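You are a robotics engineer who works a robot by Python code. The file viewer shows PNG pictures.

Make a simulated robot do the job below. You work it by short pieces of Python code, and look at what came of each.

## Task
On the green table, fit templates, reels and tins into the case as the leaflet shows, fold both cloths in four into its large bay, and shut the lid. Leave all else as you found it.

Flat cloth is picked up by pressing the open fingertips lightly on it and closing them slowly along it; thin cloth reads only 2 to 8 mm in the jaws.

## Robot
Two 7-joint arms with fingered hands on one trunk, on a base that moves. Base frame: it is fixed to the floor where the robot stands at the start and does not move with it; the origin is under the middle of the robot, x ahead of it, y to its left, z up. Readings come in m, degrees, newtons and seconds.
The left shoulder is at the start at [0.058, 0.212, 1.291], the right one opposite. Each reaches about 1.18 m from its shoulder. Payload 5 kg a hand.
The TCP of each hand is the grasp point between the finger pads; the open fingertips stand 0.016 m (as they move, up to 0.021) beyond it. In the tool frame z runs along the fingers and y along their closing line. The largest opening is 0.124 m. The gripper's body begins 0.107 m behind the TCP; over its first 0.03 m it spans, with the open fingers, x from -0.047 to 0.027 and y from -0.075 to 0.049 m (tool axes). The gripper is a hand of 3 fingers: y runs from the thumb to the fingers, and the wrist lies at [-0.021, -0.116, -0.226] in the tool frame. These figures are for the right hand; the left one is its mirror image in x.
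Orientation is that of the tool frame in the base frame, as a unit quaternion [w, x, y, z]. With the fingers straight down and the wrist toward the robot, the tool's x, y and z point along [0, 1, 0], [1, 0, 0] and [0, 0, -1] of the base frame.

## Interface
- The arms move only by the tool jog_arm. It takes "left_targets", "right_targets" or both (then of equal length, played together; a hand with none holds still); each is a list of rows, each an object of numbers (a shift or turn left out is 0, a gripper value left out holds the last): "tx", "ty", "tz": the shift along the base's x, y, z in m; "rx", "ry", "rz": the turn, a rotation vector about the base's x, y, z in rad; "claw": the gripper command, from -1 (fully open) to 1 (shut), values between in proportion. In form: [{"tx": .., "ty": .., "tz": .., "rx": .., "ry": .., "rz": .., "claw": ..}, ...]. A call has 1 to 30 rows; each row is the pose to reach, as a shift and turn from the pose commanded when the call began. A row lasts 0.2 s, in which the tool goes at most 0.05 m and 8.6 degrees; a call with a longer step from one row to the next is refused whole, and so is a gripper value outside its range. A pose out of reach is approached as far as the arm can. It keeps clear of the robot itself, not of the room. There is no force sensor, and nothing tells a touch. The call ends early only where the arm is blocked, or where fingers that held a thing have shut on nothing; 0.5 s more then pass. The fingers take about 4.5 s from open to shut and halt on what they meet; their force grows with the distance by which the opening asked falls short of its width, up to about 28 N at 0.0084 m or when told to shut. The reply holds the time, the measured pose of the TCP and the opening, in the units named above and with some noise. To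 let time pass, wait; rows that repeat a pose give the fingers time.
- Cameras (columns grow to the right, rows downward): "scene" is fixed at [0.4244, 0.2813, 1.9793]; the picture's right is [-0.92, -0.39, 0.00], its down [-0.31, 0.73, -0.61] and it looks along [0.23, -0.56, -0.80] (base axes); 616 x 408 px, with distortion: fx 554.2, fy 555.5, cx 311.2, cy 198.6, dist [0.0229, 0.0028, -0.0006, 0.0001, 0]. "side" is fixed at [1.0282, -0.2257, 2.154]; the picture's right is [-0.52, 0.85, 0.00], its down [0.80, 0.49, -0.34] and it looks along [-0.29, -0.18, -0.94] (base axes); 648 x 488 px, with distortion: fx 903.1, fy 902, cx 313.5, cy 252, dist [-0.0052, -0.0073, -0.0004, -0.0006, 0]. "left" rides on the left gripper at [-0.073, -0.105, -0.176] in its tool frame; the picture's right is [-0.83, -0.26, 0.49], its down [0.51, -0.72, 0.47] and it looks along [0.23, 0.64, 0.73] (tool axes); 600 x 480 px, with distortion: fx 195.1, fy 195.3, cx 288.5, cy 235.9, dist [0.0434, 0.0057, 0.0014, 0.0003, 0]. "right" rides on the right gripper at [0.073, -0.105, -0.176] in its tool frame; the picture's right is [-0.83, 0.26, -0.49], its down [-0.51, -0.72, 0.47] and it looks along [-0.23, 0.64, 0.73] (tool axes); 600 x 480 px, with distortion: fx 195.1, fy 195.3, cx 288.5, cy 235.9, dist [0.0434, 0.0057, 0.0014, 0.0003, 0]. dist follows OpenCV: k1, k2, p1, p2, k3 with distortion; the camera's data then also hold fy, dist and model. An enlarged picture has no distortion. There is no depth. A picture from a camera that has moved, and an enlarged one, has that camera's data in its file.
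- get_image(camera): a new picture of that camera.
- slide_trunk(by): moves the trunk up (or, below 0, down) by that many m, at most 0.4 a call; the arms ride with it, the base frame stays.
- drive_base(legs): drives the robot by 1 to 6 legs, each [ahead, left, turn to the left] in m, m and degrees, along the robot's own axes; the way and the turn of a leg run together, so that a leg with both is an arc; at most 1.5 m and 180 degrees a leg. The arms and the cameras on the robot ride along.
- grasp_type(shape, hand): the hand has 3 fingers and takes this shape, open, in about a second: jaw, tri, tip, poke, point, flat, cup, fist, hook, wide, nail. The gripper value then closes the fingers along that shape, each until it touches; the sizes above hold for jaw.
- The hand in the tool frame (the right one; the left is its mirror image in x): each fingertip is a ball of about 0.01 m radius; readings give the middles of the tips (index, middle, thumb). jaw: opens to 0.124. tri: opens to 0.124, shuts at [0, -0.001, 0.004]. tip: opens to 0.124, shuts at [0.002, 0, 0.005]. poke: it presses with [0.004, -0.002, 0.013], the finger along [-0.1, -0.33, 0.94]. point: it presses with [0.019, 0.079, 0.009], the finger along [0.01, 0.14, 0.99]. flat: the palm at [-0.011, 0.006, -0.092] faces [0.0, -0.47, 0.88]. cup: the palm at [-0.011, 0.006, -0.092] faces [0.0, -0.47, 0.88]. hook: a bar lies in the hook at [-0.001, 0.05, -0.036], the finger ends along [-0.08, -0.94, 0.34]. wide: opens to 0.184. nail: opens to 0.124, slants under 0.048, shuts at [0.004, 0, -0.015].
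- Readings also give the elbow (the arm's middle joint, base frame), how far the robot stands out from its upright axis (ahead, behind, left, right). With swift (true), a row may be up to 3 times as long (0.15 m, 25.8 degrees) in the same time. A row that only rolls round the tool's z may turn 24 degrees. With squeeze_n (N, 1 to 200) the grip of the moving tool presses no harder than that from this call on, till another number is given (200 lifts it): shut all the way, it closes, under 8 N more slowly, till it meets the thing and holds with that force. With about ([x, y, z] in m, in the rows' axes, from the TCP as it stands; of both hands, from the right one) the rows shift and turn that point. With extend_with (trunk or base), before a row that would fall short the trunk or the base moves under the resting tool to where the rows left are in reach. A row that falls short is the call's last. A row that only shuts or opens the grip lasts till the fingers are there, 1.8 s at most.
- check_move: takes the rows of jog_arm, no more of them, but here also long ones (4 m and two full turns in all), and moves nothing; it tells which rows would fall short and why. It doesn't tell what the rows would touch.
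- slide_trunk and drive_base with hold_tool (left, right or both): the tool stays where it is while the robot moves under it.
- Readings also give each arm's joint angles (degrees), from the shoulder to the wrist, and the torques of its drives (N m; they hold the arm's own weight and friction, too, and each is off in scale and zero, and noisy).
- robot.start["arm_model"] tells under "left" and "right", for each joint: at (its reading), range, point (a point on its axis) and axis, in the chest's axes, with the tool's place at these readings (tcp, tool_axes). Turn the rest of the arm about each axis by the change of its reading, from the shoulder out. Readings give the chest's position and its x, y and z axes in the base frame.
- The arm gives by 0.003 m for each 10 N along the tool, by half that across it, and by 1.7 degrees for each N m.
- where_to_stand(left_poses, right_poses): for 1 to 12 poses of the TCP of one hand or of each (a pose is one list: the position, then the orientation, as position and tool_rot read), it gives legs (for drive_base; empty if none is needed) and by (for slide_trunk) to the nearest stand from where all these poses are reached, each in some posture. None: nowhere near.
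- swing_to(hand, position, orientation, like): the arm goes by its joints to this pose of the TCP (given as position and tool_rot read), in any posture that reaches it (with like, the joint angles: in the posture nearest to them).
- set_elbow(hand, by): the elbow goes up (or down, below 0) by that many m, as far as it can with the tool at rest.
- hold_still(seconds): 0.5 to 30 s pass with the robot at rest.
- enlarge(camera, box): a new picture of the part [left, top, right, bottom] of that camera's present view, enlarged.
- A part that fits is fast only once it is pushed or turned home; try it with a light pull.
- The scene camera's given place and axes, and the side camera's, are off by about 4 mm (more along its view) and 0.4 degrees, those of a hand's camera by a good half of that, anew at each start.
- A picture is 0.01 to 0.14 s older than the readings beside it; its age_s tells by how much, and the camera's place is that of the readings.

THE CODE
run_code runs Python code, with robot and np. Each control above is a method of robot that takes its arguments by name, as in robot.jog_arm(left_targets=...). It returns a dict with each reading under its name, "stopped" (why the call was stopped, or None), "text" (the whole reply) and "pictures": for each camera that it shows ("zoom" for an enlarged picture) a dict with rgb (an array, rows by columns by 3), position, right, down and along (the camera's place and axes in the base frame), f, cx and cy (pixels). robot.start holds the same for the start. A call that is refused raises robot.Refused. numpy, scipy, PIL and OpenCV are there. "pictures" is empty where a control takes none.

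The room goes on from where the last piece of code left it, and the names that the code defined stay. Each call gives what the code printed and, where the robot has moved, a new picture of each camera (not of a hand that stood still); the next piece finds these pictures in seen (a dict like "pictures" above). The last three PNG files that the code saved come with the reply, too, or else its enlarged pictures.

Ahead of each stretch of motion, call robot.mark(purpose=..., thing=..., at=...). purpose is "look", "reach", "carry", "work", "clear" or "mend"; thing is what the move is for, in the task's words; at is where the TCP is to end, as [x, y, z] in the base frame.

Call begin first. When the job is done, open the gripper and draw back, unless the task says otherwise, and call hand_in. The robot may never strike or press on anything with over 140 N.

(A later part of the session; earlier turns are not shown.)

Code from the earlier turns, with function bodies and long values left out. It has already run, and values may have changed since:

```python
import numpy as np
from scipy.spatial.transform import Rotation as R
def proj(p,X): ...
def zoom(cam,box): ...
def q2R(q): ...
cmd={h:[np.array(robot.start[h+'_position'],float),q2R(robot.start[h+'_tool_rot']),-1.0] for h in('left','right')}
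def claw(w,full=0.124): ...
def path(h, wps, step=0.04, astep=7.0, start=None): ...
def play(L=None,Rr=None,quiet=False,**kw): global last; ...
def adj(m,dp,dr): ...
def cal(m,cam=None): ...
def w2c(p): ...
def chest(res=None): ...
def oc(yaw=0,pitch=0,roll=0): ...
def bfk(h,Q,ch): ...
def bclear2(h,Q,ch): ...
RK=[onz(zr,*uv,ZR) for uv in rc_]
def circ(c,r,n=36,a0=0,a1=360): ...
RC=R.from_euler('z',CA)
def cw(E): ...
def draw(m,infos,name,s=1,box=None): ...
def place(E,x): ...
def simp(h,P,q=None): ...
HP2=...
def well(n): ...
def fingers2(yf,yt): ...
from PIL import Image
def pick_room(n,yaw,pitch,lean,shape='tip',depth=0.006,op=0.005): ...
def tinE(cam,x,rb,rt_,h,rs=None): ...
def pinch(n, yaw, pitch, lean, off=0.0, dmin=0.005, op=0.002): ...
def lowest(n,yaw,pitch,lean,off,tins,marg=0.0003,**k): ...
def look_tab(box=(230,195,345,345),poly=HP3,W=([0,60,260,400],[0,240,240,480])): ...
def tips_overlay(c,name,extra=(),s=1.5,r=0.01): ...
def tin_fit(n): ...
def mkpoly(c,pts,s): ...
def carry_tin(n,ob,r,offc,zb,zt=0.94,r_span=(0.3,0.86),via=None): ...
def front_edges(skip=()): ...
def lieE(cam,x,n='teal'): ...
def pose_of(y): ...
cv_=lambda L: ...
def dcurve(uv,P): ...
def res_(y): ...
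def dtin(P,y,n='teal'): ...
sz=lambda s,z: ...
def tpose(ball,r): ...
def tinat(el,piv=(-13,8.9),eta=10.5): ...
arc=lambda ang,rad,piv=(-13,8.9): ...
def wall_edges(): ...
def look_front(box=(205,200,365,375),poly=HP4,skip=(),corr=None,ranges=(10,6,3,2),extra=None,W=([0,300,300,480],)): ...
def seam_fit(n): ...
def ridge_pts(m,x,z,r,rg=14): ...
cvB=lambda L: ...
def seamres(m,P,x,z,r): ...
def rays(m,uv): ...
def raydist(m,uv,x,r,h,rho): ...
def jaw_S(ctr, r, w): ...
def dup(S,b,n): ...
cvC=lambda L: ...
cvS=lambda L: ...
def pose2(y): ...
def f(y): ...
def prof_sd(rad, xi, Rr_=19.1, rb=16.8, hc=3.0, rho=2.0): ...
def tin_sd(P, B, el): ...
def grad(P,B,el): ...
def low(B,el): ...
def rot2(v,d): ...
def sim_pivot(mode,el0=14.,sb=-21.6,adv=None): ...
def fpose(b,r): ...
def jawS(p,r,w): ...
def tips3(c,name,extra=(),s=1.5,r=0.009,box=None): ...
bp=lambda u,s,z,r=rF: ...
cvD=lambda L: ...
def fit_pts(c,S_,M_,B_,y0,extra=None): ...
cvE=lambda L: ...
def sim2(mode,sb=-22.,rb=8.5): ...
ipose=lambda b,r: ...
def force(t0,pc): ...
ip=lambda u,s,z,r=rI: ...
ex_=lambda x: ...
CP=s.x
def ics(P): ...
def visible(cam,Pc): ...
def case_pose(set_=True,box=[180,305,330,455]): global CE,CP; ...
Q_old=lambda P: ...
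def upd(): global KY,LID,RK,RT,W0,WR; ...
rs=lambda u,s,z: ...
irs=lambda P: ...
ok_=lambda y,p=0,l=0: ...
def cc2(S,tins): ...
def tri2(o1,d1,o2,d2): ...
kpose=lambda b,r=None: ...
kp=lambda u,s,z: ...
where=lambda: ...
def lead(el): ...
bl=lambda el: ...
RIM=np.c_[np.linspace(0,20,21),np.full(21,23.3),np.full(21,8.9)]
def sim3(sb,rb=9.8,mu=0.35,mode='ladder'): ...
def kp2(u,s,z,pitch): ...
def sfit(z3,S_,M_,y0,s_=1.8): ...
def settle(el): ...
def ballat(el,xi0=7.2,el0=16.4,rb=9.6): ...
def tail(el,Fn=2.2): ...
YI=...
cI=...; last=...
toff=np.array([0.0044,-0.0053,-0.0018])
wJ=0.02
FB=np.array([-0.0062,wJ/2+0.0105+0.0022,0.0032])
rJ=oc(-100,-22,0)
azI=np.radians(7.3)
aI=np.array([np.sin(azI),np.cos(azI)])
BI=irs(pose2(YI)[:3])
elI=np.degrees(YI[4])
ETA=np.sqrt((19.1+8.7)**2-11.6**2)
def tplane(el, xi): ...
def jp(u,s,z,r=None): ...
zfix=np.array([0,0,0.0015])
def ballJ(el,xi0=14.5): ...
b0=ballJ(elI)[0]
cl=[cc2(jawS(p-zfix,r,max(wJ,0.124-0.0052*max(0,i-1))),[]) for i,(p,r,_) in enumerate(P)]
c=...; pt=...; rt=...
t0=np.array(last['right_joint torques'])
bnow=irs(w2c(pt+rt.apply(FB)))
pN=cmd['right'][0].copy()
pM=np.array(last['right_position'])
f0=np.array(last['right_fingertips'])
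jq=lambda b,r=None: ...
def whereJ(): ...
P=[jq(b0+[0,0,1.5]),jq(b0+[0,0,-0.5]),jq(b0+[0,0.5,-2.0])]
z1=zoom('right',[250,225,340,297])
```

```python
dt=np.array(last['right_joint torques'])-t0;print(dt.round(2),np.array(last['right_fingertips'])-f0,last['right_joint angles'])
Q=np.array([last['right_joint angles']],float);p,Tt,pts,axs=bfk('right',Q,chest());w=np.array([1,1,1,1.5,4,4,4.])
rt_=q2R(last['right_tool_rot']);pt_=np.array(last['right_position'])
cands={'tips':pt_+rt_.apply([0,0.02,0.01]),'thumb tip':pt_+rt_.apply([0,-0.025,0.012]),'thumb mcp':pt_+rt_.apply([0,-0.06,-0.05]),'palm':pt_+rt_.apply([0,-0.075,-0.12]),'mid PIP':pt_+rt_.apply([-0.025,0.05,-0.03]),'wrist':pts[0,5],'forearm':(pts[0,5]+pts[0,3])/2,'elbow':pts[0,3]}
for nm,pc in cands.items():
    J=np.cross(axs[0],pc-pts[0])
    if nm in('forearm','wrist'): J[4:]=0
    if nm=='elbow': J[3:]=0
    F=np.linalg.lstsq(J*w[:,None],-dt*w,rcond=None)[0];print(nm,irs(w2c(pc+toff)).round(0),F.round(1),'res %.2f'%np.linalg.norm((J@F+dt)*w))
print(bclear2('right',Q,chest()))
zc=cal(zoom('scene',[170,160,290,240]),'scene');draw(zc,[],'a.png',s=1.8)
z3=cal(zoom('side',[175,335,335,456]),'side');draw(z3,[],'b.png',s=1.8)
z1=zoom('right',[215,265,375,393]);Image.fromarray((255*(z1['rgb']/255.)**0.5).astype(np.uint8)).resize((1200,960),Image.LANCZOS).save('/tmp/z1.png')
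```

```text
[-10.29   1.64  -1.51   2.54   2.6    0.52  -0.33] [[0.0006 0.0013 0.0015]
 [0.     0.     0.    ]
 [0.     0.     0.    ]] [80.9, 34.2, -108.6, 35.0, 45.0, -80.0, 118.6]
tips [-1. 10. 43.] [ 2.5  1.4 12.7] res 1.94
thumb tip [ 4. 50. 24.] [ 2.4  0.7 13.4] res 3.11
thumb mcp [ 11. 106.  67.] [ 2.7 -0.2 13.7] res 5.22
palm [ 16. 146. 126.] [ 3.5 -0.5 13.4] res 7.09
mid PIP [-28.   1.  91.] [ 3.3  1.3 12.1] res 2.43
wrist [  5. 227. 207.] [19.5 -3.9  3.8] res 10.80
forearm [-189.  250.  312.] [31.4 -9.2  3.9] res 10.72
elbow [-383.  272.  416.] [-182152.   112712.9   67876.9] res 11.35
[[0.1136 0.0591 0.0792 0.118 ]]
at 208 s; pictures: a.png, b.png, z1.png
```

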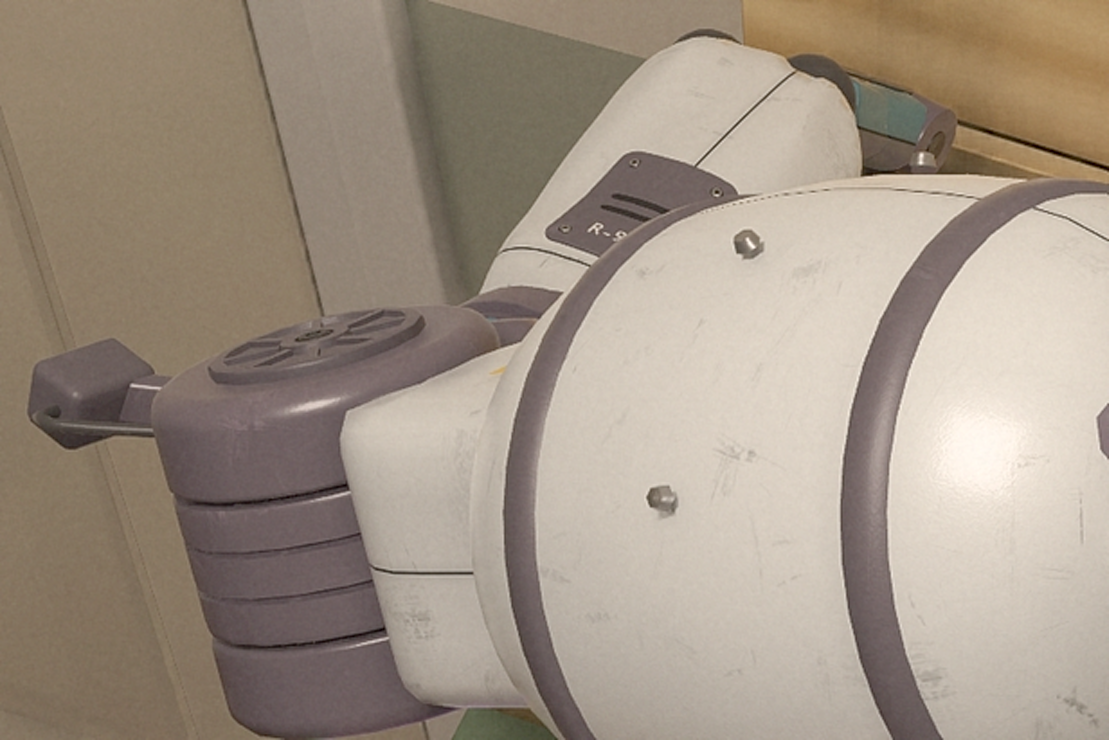

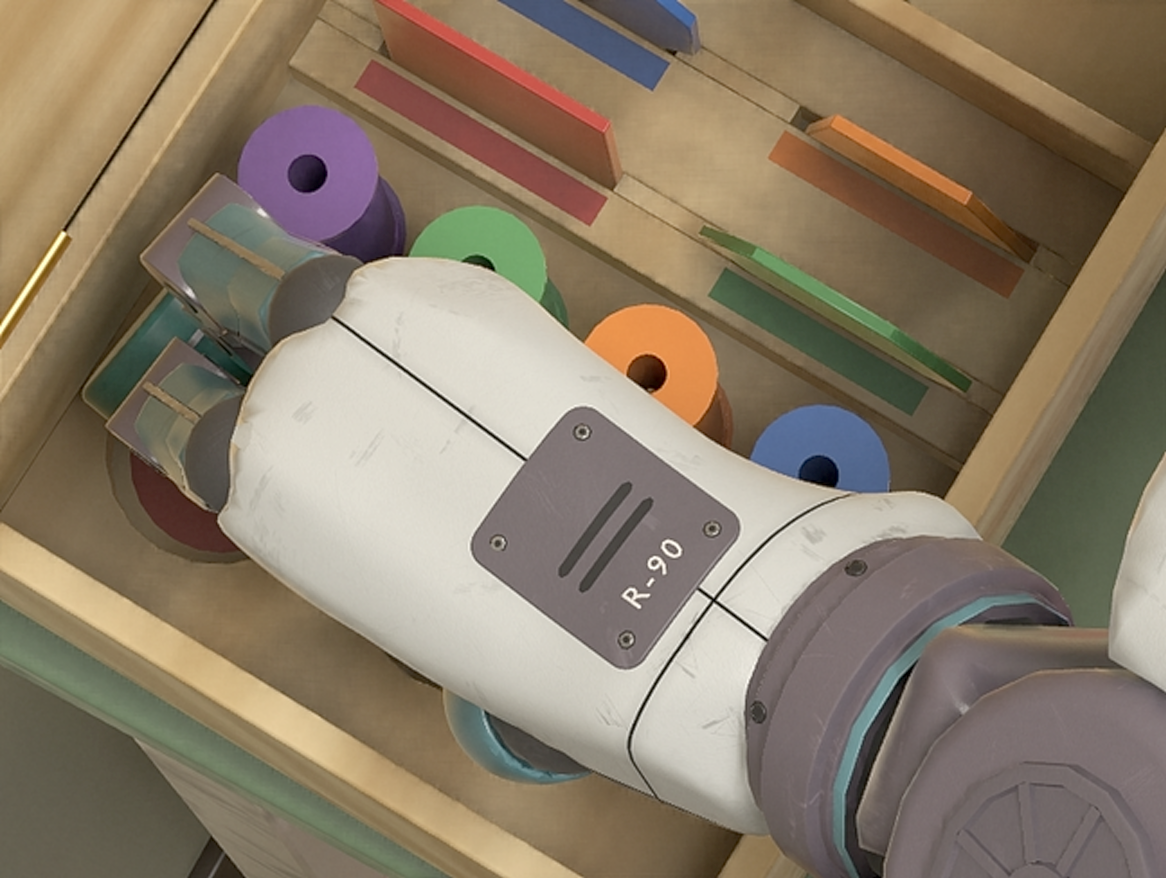

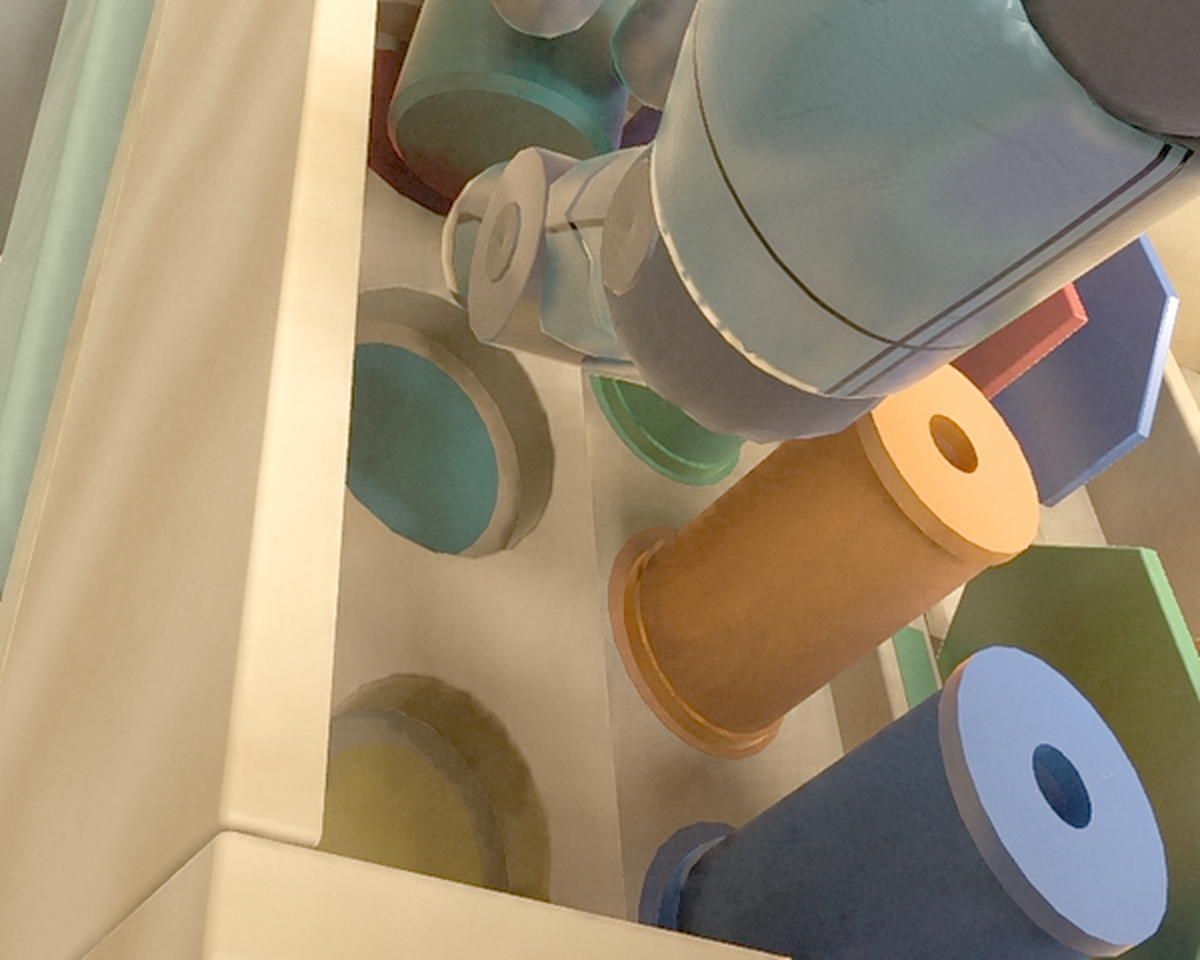

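```python
ETA=27.1
def ballJ(el,xi0=14.3):
    B,b=tplane(el,xi0+9.5*np.radians(el-elI));return np.r_[BI[:2]+aI*b[0],b[1]],np.r_[BI[:2]+aI*B[0],B[1]]
b0=ballJ(elI)[0];dB=np.array([-6.5,9.1,50.3])-b0;print(b0,dB)
def cj(el,press=1.6):
    a=np.radians(np.interp(el,[15,37,55],[7,-8,-20]));return jq(ballJ(el)[0]+dB+press*np.array([0,1.6*np.sin(a),-np.cos(a)]))
P=[jq(b0+dB+[0,0.2,-2.6])]+[cj(e) for e in(17,21,25,29,33)]
robot.mark(purpose='mend',thing='teal tin',at=P[-1][0].tolist())
res=play(None,P);print(whereJ(),ballJ(33)[0]+dB);force(t0,RC.apply(rs(-6,18,38)))
z3=cal(zoom('side',[170,365,242,419]),'side');draw(z3,[],'b.png',s=1.8)
z1=zoom('right',[250,225,340,297]);Image.fromarray((255*(z1['rgb']/255.)**0.5).astype(np.uint8)).resize((1200,960),Image.LANCZOS).save('/tmp/z1.png')
```

```text
[-6.8061  9.0829 47.5522] [0.3061 0.0171 2.7478]
right pos [ 0.8842 -0.4525  0.849 ] err [-0.0001 -0.0008 -0.0019] rot err [ 0.1  0.  -0.1] open 0.0196 elbow [0.496, -0.232, 1.224] q [81.2, 34.5, -108.1, 36.8, 45.0, -81.2, 119.2]
t 210.0 stopped None
finger yield [[1.2, -0.4, 0.9], [0.7, -2.3, -0.6]]
[-4.5 21.  46.7] [-4.9483 21.2127 49.2836]
force on hand (u,v,z) [ 0.3 -1.2 -0.9] res [ 0.5  0.9  0.9  0.2  0.1  0.  -0. ]
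at 210 s; pictures: scene, right, side, b.png, z1.png
```

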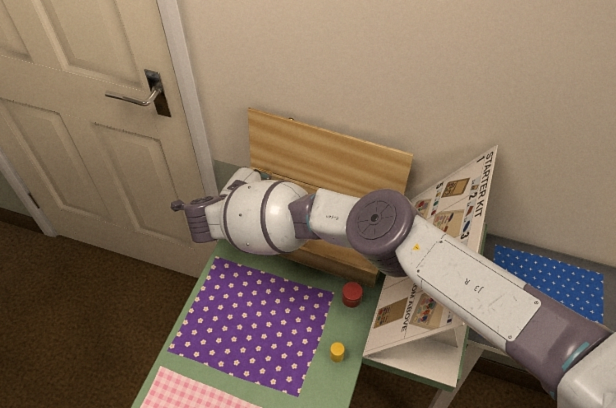

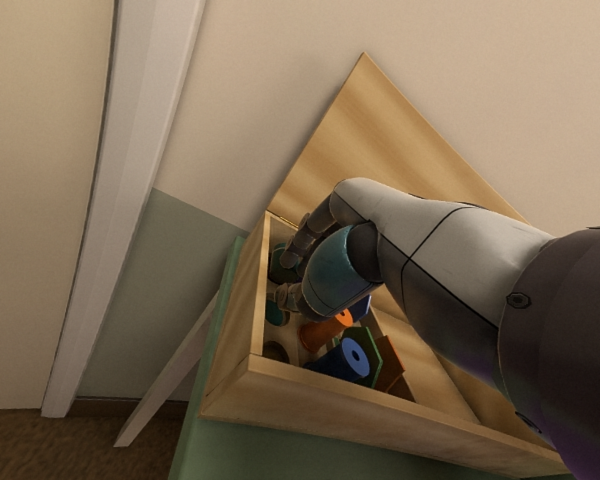

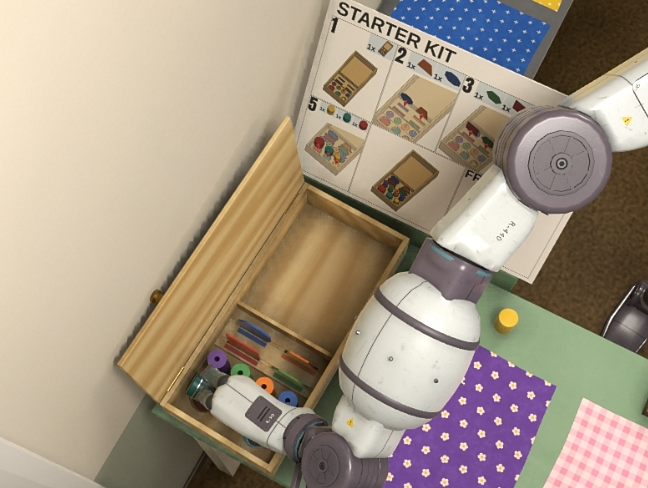

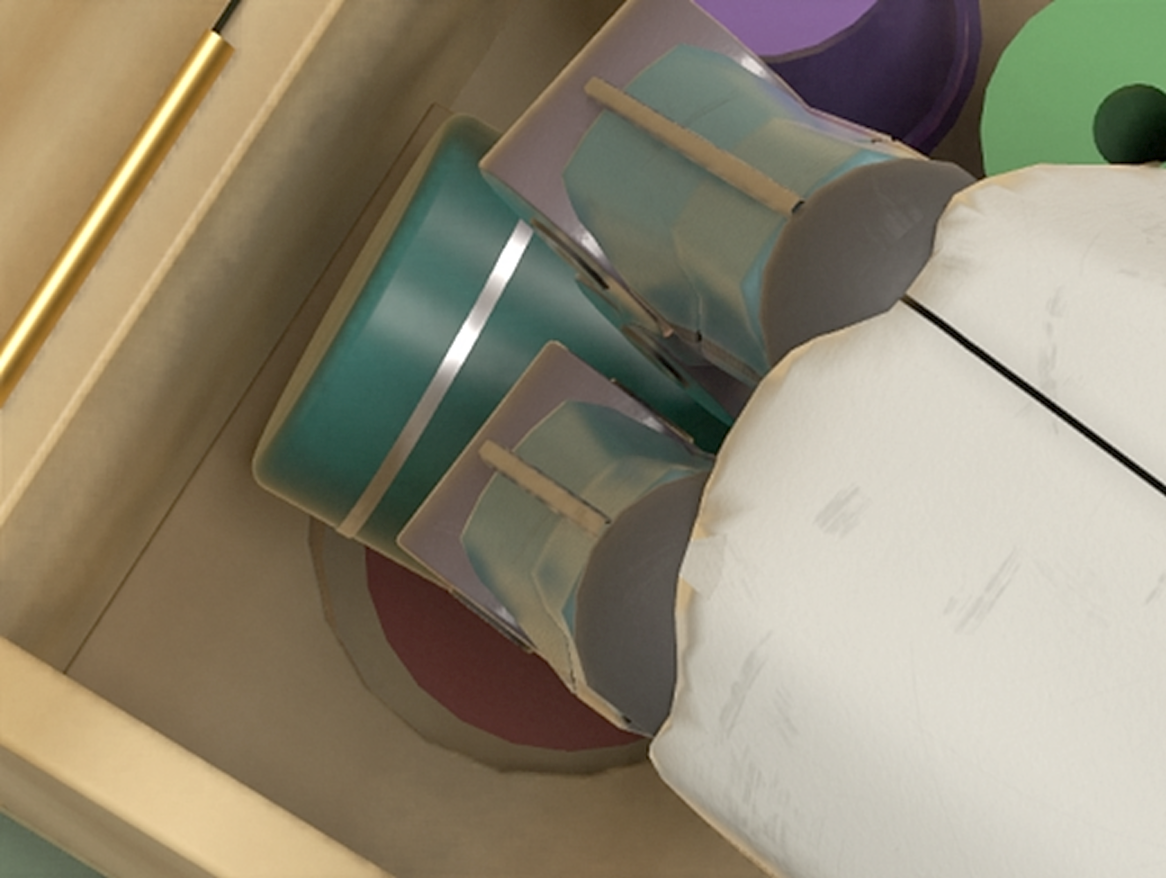

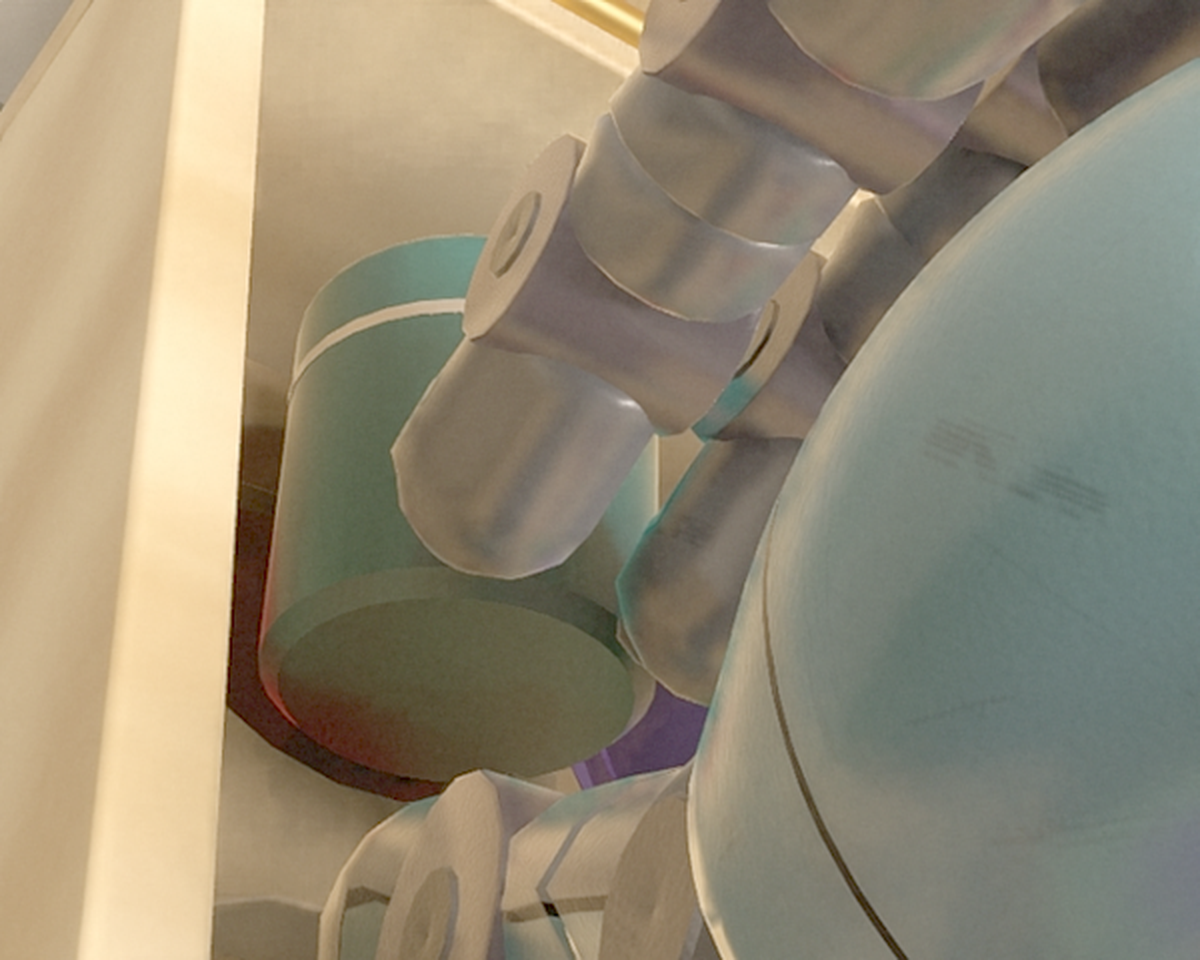

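```python
c=look_front(box=(215,195,385,400),poly=HP2,corr=c['corr'],W=());cJ=c;pt,rt=c['tool']
z1c=adj(z1,*c['corr']);cvz=lambda L:(np.array(L,float)+0.5)*[z1['rgb'].shape[1]/1200,z1['rgb'].shape[0]/960]-0.5
ex_=lambda x:np.r_[raydist(z3,cvS([(258,450),(300,352),(350,265),(420,160),(490,128),(290,507),(400,565)]),x,0.0191,0.042,0.002),seamres(z3,cvS([(352,525),(400,448),(455,355),(520,235)]),x,0.0319,0.0194)]
YJ=fit_pts(z1c,cvz([(308,310),(345,272),(410,243),(470,235),(288,400),(275,520),(261,640)]),cvz([(300,368),(345,330),(400,311),(455,305)]),cvz([(280,665),(320,628),(400,602),(480,600),(560,622),(615,665),(631,705)]),YI,extra=ex_)
print('rel',irs(YJ[:3]).round(1),irs(pose2(YJ)[:3]).round(1),np.degrees(YJ[3])-KY)
FB=np.array([-0.0078,wJ/2+0.0105+0.001,0.0052]);print('balls now',irs(w2c(pt+rt.apply(FB))),irs(w2c(pt+rt.apply(last['right_fingertips']))).round(1))
```

```text
edges 126/344 rms 0.51 px
flowers 0 corr [ 0.004  -0.0047 -0.0025] [-0.27  0.02  0.39] sd [0.0003 0.0003 0.0003] toff [ 0.005  -0.0059 -0.0017]
[ 0.8467 -0.5584  0.8285] [-6.4537 -4.0862 22.7923] [-88.6853  15.4214] rms 0.89 [0.0001 0.0001 0.0001 0.0029 0.0035]
base centre [-6.9 16.2 17.2] lowest [-7.2 11.7  1. ] highest [-6.6 20.6 33.4]
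chamfer centre [-6.9 13.3 18. ] lowest [-7.2  8.2 -0.4] highest [-6.5 18.3 36.4]
lid centre [ -6.  -23.4  28.1] lowest [ -6.3 -28.3  10.3] highest [ -5.7 -18.4  45.9]
rel [-6.3 -4.4 22.8] [-7.7 15.8 17.2] -85.9627482115922
balls now [-6.8847 20.4227 44.8881] [[  9.8  21.2  43.6]
 [-14.5  24.1  43.8]
 [  5.6  58.9  29.3]]
at 210 s; pictures: 693_zoom.png, 694_zoom.png, 695_zoom.png
```

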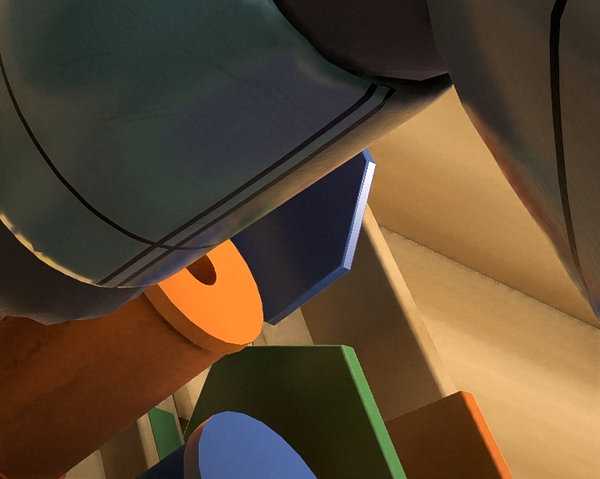

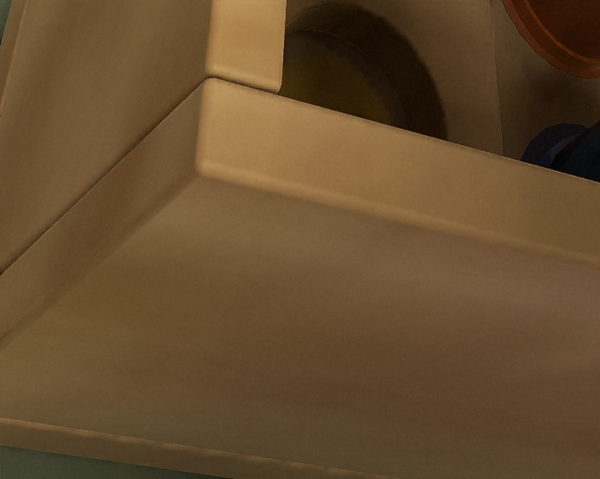

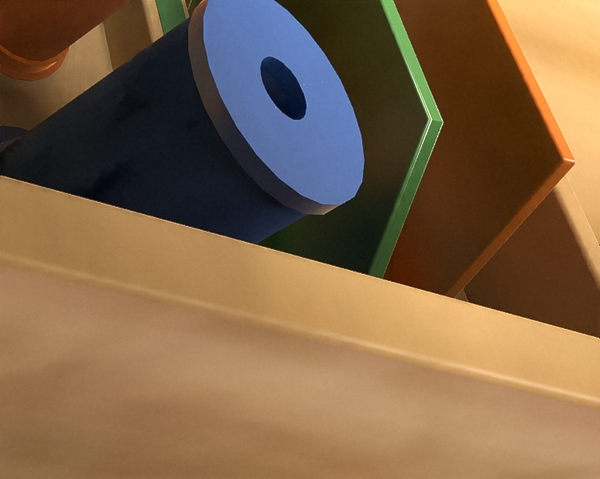

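```python
import inspect
pS=robot.get_image(camera='side'); pC=robot.get_image(camera='scene'); pR=robot.get_image(camera='right')
from PIL import Image
Image.fromarray(pS['pictures']['side']['rgb']).save('s.png')
Image.fromarray(pC['pictures']['scene']['rgb']).save('c.png')
Image.fromarray(pR['pictures']['right']['rgb']).save('r.png')
print(pR['text'][:1500])
fn=[k for k,v in globals().items() if inspect.isfunction(v)]
print(fn)
```

```text
taken
['ray', 'onz', 'tri', 'proj', 'ortho', 'zoom', 'q2R', 'R2q', 'ori', 'claw', 'path', 'rows', 'show', 'play', 'check', 'mosaic', 'crop', 'least_squares', 'flowers', 'adj', 'sdC', 'sdL', 'col_centroid', 'unpack', 'resid', 'cal', 'w2c', 'c2w', 'orthoc', 'call', 'rk', 'chest', 'fk', 'ik_track', 'oc', 'rectdist', 'spheres', 'clear', 'sim', 'rod', 'bfk', 'bik', 'bsph', 'bclear', 'chb', 'survey', 'seqposes', 'evalseq', 'trace', 'overlay', 'sync', 'bclear2', 'ptrace', 'pnp', 'camR', 'true_tool', 'balls', 'tcp_for', 'simp', 'seg', 'circ', 'cw', 'lab', 'find_edges', 'edgefit', 'draw', 'onu', 'orthov', 'sweep', 'smooth', 'fitcirc', 'rect', 'visible', 'case_edges', 'handmask', 'locate', 'tpl_edges', 'place', 'tpl_fit', 'tpl_pts', 'cmask', 'wm', 'shp', 'fE', 'hold', 'held', 'goal', 'look', 'pr', 'totool', 'onv', 'cs', 'case_pose', 'locate_rack', 'pick_tpl', 'carry_tpl', 'octo', 'nomask', 'mouth', 'insert', 'release_and_go', 'elbow', 'cyl_edges', 'clr_at', 'reel_pose', 'locate_tab', 'reelE', 'pick_reel', 'cylE', 'cyl_fit', 'reel_fit', 'fingers', 'dbox', 'dcyl', 'dtpl', 'pin', 'well', 'case_clear', 'hand_at', 'carry_reel', 'look_reel', 'held_cyl', '_held', 'nomask_vis', 'seat_reel', 'release_go', 'check_reels', 'inhand', 'room', 'table_clear', 'multi', 'tin_grip', 'min_h', 'fingers2', 'min_h2', 'res_', 'f', 'pick_room', 'tinE', 'fn', 'cc2', 'pinch',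 'lowest', 'look_tab', 'tips_overlay', 'tin_fit', 'mkpoly', 'carry_tin', 'front_edges', 'lieE', 'pose_of', 'cv_', 'dcurve', 'dtin', 'sz', 'tpose', 'tinat', 'arc', 'wall_edges', 'look_front', 'seam_fit', 'map_coordinates', 'gaussian_filter', 'ridge_pts', 'raydist', 'cvB', 'seamres', 'rays', 'jaw_S', 'dup', 'cvC', 'cvS', 'pose2', 'prof_sd', 'tin_sd', 'grad', 'low', 'brentq', 'settle', 'rot2', 'sim_pivot', 'rs', 'fpose', 'jawS', 'tips3', 'bp', 'cvD', 'fit_pts', 'cvE', 'ex_', 'sim2', 'ipose', 'force', 'ip', 'where', 'kpose', 'ics', 'Q_old', 'upd', 'irs', 'ok_', 'tri2', 'kp', 'lead', 'bl', 'sim3', 'kp2', 'tail', 'sfit', 'ballat', 'tplane', 'jp', 'ballJ', 'jq', 'whereJ', 'cj', 'cvz']
at 210 s; pictures: s.png, c.png, r.png
```

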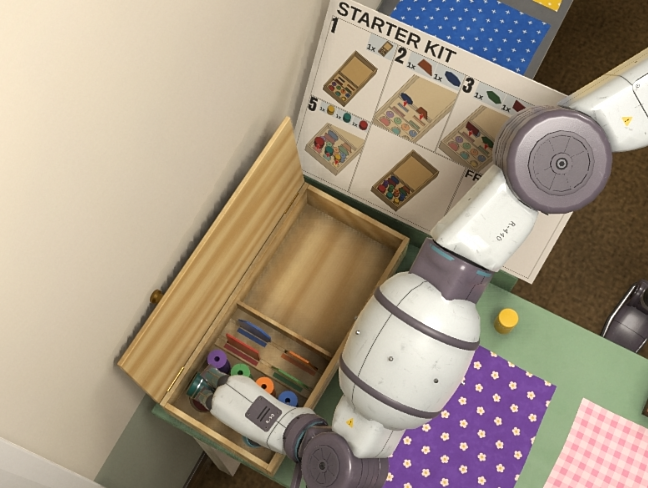

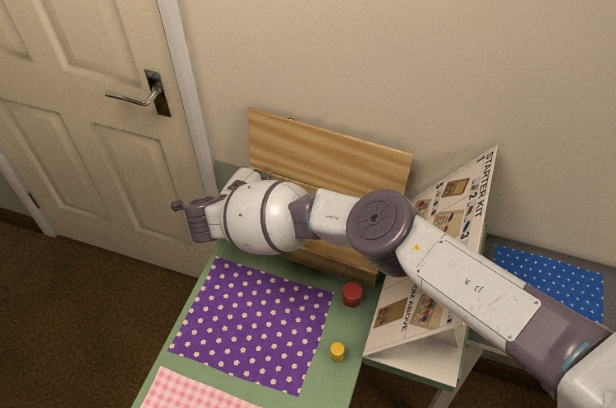

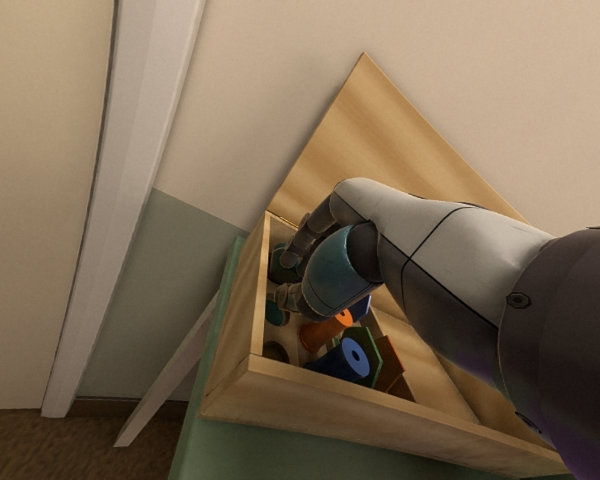

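```python
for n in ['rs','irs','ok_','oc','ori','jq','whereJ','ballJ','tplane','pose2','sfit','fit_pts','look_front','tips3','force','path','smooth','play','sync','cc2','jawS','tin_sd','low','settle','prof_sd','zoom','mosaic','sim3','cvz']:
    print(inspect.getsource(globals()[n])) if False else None
import types
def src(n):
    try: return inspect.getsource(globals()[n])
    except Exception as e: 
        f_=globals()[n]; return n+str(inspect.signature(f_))
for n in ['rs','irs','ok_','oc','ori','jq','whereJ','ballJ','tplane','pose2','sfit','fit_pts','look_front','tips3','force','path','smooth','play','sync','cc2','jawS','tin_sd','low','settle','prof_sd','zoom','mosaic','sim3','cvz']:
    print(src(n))
z1=robot.enlarge(camera='right',box=[240,210,340,330]); z2=robot.enlarge(camera='side',box=[160,340,280,460])
Image.fromarray(z1['pictures']['zoom']['rgb']).save('a.png');Image.fromarray(z2['pictures']['zoom']['rgb']).save('b.png')
```

```text
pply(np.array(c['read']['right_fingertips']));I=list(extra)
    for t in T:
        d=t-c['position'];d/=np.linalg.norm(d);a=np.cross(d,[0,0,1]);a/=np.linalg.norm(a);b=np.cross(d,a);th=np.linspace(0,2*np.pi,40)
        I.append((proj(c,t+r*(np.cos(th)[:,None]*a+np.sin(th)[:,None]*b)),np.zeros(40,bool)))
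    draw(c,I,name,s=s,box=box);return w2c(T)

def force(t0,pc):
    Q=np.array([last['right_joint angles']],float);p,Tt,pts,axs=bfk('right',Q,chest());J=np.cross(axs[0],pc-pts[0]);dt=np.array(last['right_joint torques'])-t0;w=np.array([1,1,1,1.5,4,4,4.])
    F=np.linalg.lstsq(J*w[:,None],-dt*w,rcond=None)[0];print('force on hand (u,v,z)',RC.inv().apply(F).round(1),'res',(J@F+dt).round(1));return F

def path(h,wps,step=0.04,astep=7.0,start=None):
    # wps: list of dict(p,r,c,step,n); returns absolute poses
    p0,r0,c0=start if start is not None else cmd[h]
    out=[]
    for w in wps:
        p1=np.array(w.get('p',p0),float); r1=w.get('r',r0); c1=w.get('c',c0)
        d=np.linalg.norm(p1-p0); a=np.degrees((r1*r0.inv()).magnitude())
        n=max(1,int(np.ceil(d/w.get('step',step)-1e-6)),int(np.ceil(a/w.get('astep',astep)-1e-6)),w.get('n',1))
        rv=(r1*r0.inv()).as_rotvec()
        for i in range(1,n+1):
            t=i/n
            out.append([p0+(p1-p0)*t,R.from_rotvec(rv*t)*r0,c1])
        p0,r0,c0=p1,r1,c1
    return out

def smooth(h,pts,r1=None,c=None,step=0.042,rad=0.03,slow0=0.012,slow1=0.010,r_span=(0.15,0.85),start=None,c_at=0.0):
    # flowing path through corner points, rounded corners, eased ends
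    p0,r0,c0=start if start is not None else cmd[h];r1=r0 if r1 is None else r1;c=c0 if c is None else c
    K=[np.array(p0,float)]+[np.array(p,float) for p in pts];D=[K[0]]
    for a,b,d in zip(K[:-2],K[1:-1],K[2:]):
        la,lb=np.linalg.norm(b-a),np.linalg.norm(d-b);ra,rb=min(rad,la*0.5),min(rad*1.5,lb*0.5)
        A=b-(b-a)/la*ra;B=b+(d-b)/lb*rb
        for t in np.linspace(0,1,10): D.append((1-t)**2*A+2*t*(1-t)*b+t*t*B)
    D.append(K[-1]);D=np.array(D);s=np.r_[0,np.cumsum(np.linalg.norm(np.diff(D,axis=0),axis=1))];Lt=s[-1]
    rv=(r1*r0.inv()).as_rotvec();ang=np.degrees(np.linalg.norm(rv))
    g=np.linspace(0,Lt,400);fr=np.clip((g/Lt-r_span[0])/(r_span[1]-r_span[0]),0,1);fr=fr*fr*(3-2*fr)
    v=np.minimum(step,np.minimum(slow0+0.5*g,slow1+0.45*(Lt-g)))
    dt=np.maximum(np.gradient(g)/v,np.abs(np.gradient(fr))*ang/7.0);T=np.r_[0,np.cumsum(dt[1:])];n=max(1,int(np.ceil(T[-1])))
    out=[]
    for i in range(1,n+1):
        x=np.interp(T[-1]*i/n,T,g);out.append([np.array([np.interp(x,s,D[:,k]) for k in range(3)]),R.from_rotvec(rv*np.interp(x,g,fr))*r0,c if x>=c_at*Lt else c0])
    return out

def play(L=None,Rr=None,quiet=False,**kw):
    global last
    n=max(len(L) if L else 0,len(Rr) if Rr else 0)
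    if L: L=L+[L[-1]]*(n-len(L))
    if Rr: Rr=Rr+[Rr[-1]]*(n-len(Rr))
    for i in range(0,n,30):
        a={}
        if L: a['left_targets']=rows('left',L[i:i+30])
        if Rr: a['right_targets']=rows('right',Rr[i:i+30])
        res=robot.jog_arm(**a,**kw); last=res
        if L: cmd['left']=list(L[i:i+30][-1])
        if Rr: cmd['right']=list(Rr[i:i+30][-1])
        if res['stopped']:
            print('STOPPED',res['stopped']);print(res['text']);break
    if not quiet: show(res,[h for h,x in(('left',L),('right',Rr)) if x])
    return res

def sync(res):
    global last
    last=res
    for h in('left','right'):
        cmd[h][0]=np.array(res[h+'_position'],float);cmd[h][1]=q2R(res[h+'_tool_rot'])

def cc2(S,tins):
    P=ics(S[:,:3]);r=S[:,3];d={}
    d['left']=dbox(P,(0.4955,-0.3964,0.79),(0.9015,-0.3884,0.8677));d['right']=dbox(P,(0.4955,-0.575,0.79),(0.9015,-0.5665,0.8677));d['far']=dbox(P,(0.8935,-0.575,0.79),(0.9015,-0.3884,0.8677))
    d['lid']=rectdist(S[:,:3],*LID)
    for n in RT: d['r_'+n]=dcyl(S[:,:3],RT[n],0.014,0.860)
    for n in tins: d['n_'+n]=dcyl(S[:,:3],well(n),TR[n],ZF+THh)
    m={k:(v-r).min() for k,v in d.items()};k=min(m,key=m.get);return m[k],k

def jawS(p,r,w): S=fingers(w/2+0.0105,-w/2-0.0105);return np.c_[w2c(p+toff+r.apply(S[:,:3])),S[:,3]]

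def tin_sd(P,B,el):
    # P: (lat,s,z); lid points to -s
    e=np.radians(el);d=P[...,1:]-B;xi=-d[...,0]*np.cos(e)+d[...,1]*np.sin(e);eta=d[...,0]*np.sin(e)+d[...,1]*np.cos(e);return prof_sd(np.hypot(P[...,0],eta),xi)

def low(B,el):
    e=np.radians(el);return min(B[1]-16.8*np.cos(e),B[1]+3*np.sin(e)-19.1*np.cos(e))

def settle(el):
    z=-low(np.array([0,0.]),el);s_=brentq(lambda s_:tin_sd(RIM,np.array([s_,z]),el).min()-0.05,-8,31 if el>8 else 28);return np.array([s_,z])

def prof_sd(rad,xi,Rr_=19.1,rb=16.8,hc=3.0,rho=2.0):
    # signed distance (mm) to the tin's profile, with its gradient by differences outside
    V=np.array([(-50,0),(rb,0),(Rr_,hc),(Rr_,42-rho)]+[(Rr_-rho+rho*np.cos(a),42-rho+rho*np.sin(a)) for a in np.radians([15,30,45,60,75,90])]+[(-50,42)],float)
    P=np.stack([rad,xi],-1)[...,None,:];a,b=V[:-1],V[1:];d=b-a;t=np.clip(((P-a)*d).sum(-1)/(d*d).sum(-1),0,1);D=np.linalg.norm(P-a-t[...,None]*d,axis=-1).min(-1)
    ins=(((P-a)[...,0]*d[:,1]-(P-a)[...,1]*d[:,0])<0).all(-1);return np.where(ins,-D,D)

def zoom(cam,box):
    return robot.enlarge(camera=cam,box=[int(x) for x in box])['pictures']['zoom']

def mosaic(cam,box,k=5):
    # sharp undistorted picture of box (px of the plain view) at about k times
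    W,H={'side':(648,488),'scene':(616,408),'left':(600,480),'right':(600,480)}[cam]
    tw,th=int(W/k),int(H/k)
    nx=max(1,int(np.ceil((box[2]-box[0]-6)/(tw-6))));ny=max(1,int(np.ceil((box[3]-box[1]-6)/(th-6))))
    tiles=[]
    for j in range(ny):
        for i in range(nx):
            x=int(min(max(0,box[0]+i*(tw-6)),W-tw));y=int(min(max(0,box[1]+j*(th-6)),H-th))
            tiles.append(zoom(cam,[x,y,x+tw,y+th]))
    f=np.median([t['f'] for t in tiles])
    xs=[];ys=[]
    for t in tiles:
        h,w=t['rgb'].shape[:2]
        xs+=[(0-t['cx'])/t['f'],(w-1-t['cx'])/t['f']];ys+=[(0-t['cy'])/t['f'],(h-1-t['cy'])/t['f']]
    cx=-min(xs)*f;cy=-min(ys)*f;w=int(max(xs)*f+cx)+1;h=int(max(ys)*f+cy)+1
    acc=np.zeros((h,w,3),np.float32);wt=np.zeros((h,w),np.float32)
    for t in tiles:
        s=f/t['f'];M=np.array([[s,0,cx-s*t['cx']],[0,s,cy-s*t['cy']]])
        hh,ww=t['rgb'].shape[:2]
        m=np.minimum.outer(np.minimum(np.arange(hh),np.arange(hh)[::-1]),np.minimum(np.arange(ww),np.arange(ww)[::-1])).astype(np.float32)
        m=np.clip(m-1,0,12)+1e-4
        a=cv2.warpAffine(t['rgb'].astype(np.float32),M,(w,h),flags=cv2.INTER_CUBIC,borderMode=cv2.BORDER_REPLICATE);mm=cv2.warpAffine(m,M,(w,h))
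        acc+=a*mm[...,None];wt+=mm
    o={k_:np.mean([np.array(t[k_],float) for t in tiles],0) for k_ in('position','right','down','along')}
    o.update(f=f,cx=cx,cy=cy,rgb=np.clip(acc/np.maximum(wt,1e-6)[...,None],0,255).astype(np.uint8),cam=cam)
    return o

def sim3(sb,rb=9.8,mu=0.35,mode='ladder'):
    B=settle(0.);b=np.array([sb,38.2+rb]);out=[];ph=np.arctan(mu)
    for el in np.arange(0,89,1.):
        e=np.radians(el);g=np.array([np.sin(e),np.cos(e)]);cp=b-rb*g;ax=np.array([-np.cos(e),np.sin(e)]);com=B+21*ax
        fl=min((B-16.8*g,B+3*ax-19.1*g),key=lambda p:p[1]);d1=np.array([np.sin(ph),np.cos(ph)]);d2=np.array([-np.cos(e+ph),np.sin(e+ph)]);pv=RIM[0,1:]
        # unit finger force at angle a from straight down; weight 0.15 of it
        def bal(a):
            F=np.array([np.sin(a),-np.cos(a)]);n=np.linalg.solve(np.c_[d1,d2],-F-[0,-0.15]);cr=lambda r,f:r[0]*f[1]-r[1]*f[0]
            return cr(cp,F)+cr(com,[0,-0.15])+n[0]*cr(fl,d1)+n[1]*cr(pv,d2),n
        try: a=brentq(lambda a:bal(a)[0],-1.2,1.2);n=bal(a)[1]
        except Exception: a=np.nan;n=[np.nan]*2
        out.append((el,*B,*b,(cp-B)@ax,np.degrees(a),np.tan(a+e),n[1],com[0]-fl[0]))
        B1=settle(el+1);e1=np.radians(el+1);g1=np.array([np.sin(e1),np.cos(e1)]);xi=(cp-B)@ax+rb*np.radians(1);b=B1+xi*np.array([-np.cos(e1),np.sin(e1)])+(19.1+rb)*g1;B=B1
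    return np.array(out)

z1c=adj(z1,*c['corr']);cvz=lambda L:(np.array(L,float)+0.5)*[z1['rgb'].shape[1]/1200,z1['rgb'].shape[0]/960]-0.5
at 210 s; pictures: a.png, b.png
```

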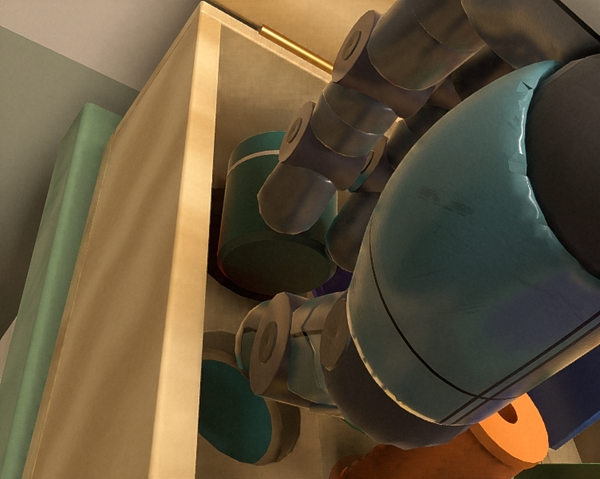

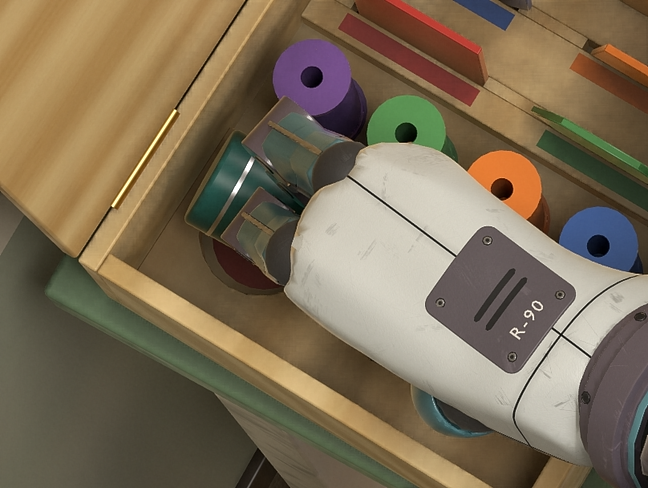

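```python
import time
bnow=np.array([-6.9,20.4,44.9]);pM=np.array(last['right_position']);rM=q2R(last['right_tool_rot']);f0=np.array(last['right_fingertips']);t00=np.array(last['right_joint torques'])
def jq(b,r,w=None): return [pM+RC.apply(RK.apply((np.array(b)-bnow)*1e-3))+rM.apply(FB)-r.apply(FB),r,claw(wJ if w is None else w)]
def whereJ():
    d=np.array(last['right_fingertips'])-f0;r=q2R(last['right_tool_rot']);print('finger yield',(d[:2]*1e3).round(1).tolist())
    return (bnow+RK.inv().apply(RC.inv().apply(np.array(last['right_position'])-pM+r.apply(FB+d[:2].mean(0))-rM.apply(FB)))*1e3).round(1)
def setTin(y):
    global BI,aI,elI
    BI=irs(pose2(y)[:3]);az=y[3]-CP[2];aI=-np.array([np.cos(az),np.sin(az)]);elI=np.degrees(y[4])
setTin(YJ);ETA=27.1
def ballP(el,xi0,pre=0.,lat=0.):
    B,b=tplane(el,xi0+9.3*np.radians(el-elI));e=np.radians(el);ax=np.array([-np.cos(e),np.sin(e)]);et=np.array([np.sin(e),np.cos(e)])
    fl=B+3*ax-19.1*et if el<37.5 else B-16.8*et
    cp=b-9.8*et;L=(cp-fl)/np.linalg.norm(cp-fl);b=b-pre*L;ballP.link=np.degrees(np.arctan2(L[0],L[1]))
    return np.r_[BI[:2]+aI*b[0]+lat*np.array([aI[1],-aI[0]]),b[1]]
for el in(elI,20,25,30,35,37.4,37.6,40,45,50,54,57): print(round(el,1),ballP(el,14).round(1),round(ballP.link,1))
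rT=oc(np.degrees(YJ[3]),-22,0)
hov=ballP(elI,14,-3.0)
P=[jq([-7.1,18,49.0],R.from_rotvec((rT*rJ.inv()).as_rotvec()*0.35)*rJ),jq([-7.2,13,50.5],R.from_rotvec((rT*rJ.inv()).as_rotvec()*0.75)*rJ),jq(hov,rT)]
print(hov,simp('right',P+[jq(ballP(e,14,2),rT) for e in(elI,30,45,55)]))
for e in(elI,55):
    p,r,_=jq(ballP(e,14,2),rT);print(cc2(jawS(p,r,wJ),[]))
```

```text
15.4 [-7.2  9.5 47.5] -1.4
20 [-7.5 12.6 47.4] 2.1
25 [-7.7 16.  47.2] 6.0
30 [-7.9 19.4 46.7] 9.8
35 [-8.2 22.7 46. ] 13.7
37.4 [-8.3 24.3 45.5] 15.6
37.6 [-8.3 24.4 45.5] 10.3
40 [-8.4 26.  45.2] 12.2
45 [-8.6 29.3 44.3] 16.1
50 [-8.9 32.6 43.2] 20.1
54 [-9.  35.2 42.2] 23.3
57 [-9.2 37.1 41.3] 25.7
sim right clear [0.111 0.063 0.077 0.116] at [2 0 3 6] of 7 margin 35 j6 err 0.0001 q [  83.   42. -111.   53.   39.  -78.  122.]
[-7.2296  9.4588 50.4608] True
(np.float64(0.0131079709712594), 'r_purple')
(np.float64(0.007490409993471886), 'r_green')
at 210 s; pictures: none, as the robot has not moved
```

```python
robot.mark(purpose='mend',thing='teal tin',at=P[-1][0].tolist())
res=play(None,P);print(whereJ(),res['right_joint torques'])
z3=cal(zoom('side',[175,355,255,415]),'side');zr=zoom('right',[245,215,335,305])
Image.fromarray(z3['rgb']).resize((1166,878),Image.BICUBIC).save('a.png');Image.fromarray(zr['rgb']).resize((1200,960),Image.BICUBIC).save('b.png');print(z3['rgb'].shape,zr['rgb'].shape)
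```

```text
right pos [ 0.8798 -0.4622  0.8537] err [ 0.0001 -0.0004 -0.0008] rot err [-0.5 -0.1 -0.4] open 0.0192 elbow [0.4671, -0.2848, 1.2521] q [84.3, 42.1, -112.8, 50.8, 40.3, -76.0, 120.4]
t 211.0 stopped None
finger yield [[0.8, 1.1, -0.7], [0.0, 0.0, 0.0]]
[-6.8  8.8 50.3] [41.31, 6.16, 10.22, -4.95, -1.22, -0.82, 0.0]
(488, 648, 3) (479, 600, 3)
at 211 s; pictures: scene, right, side, a.png, b.png
```

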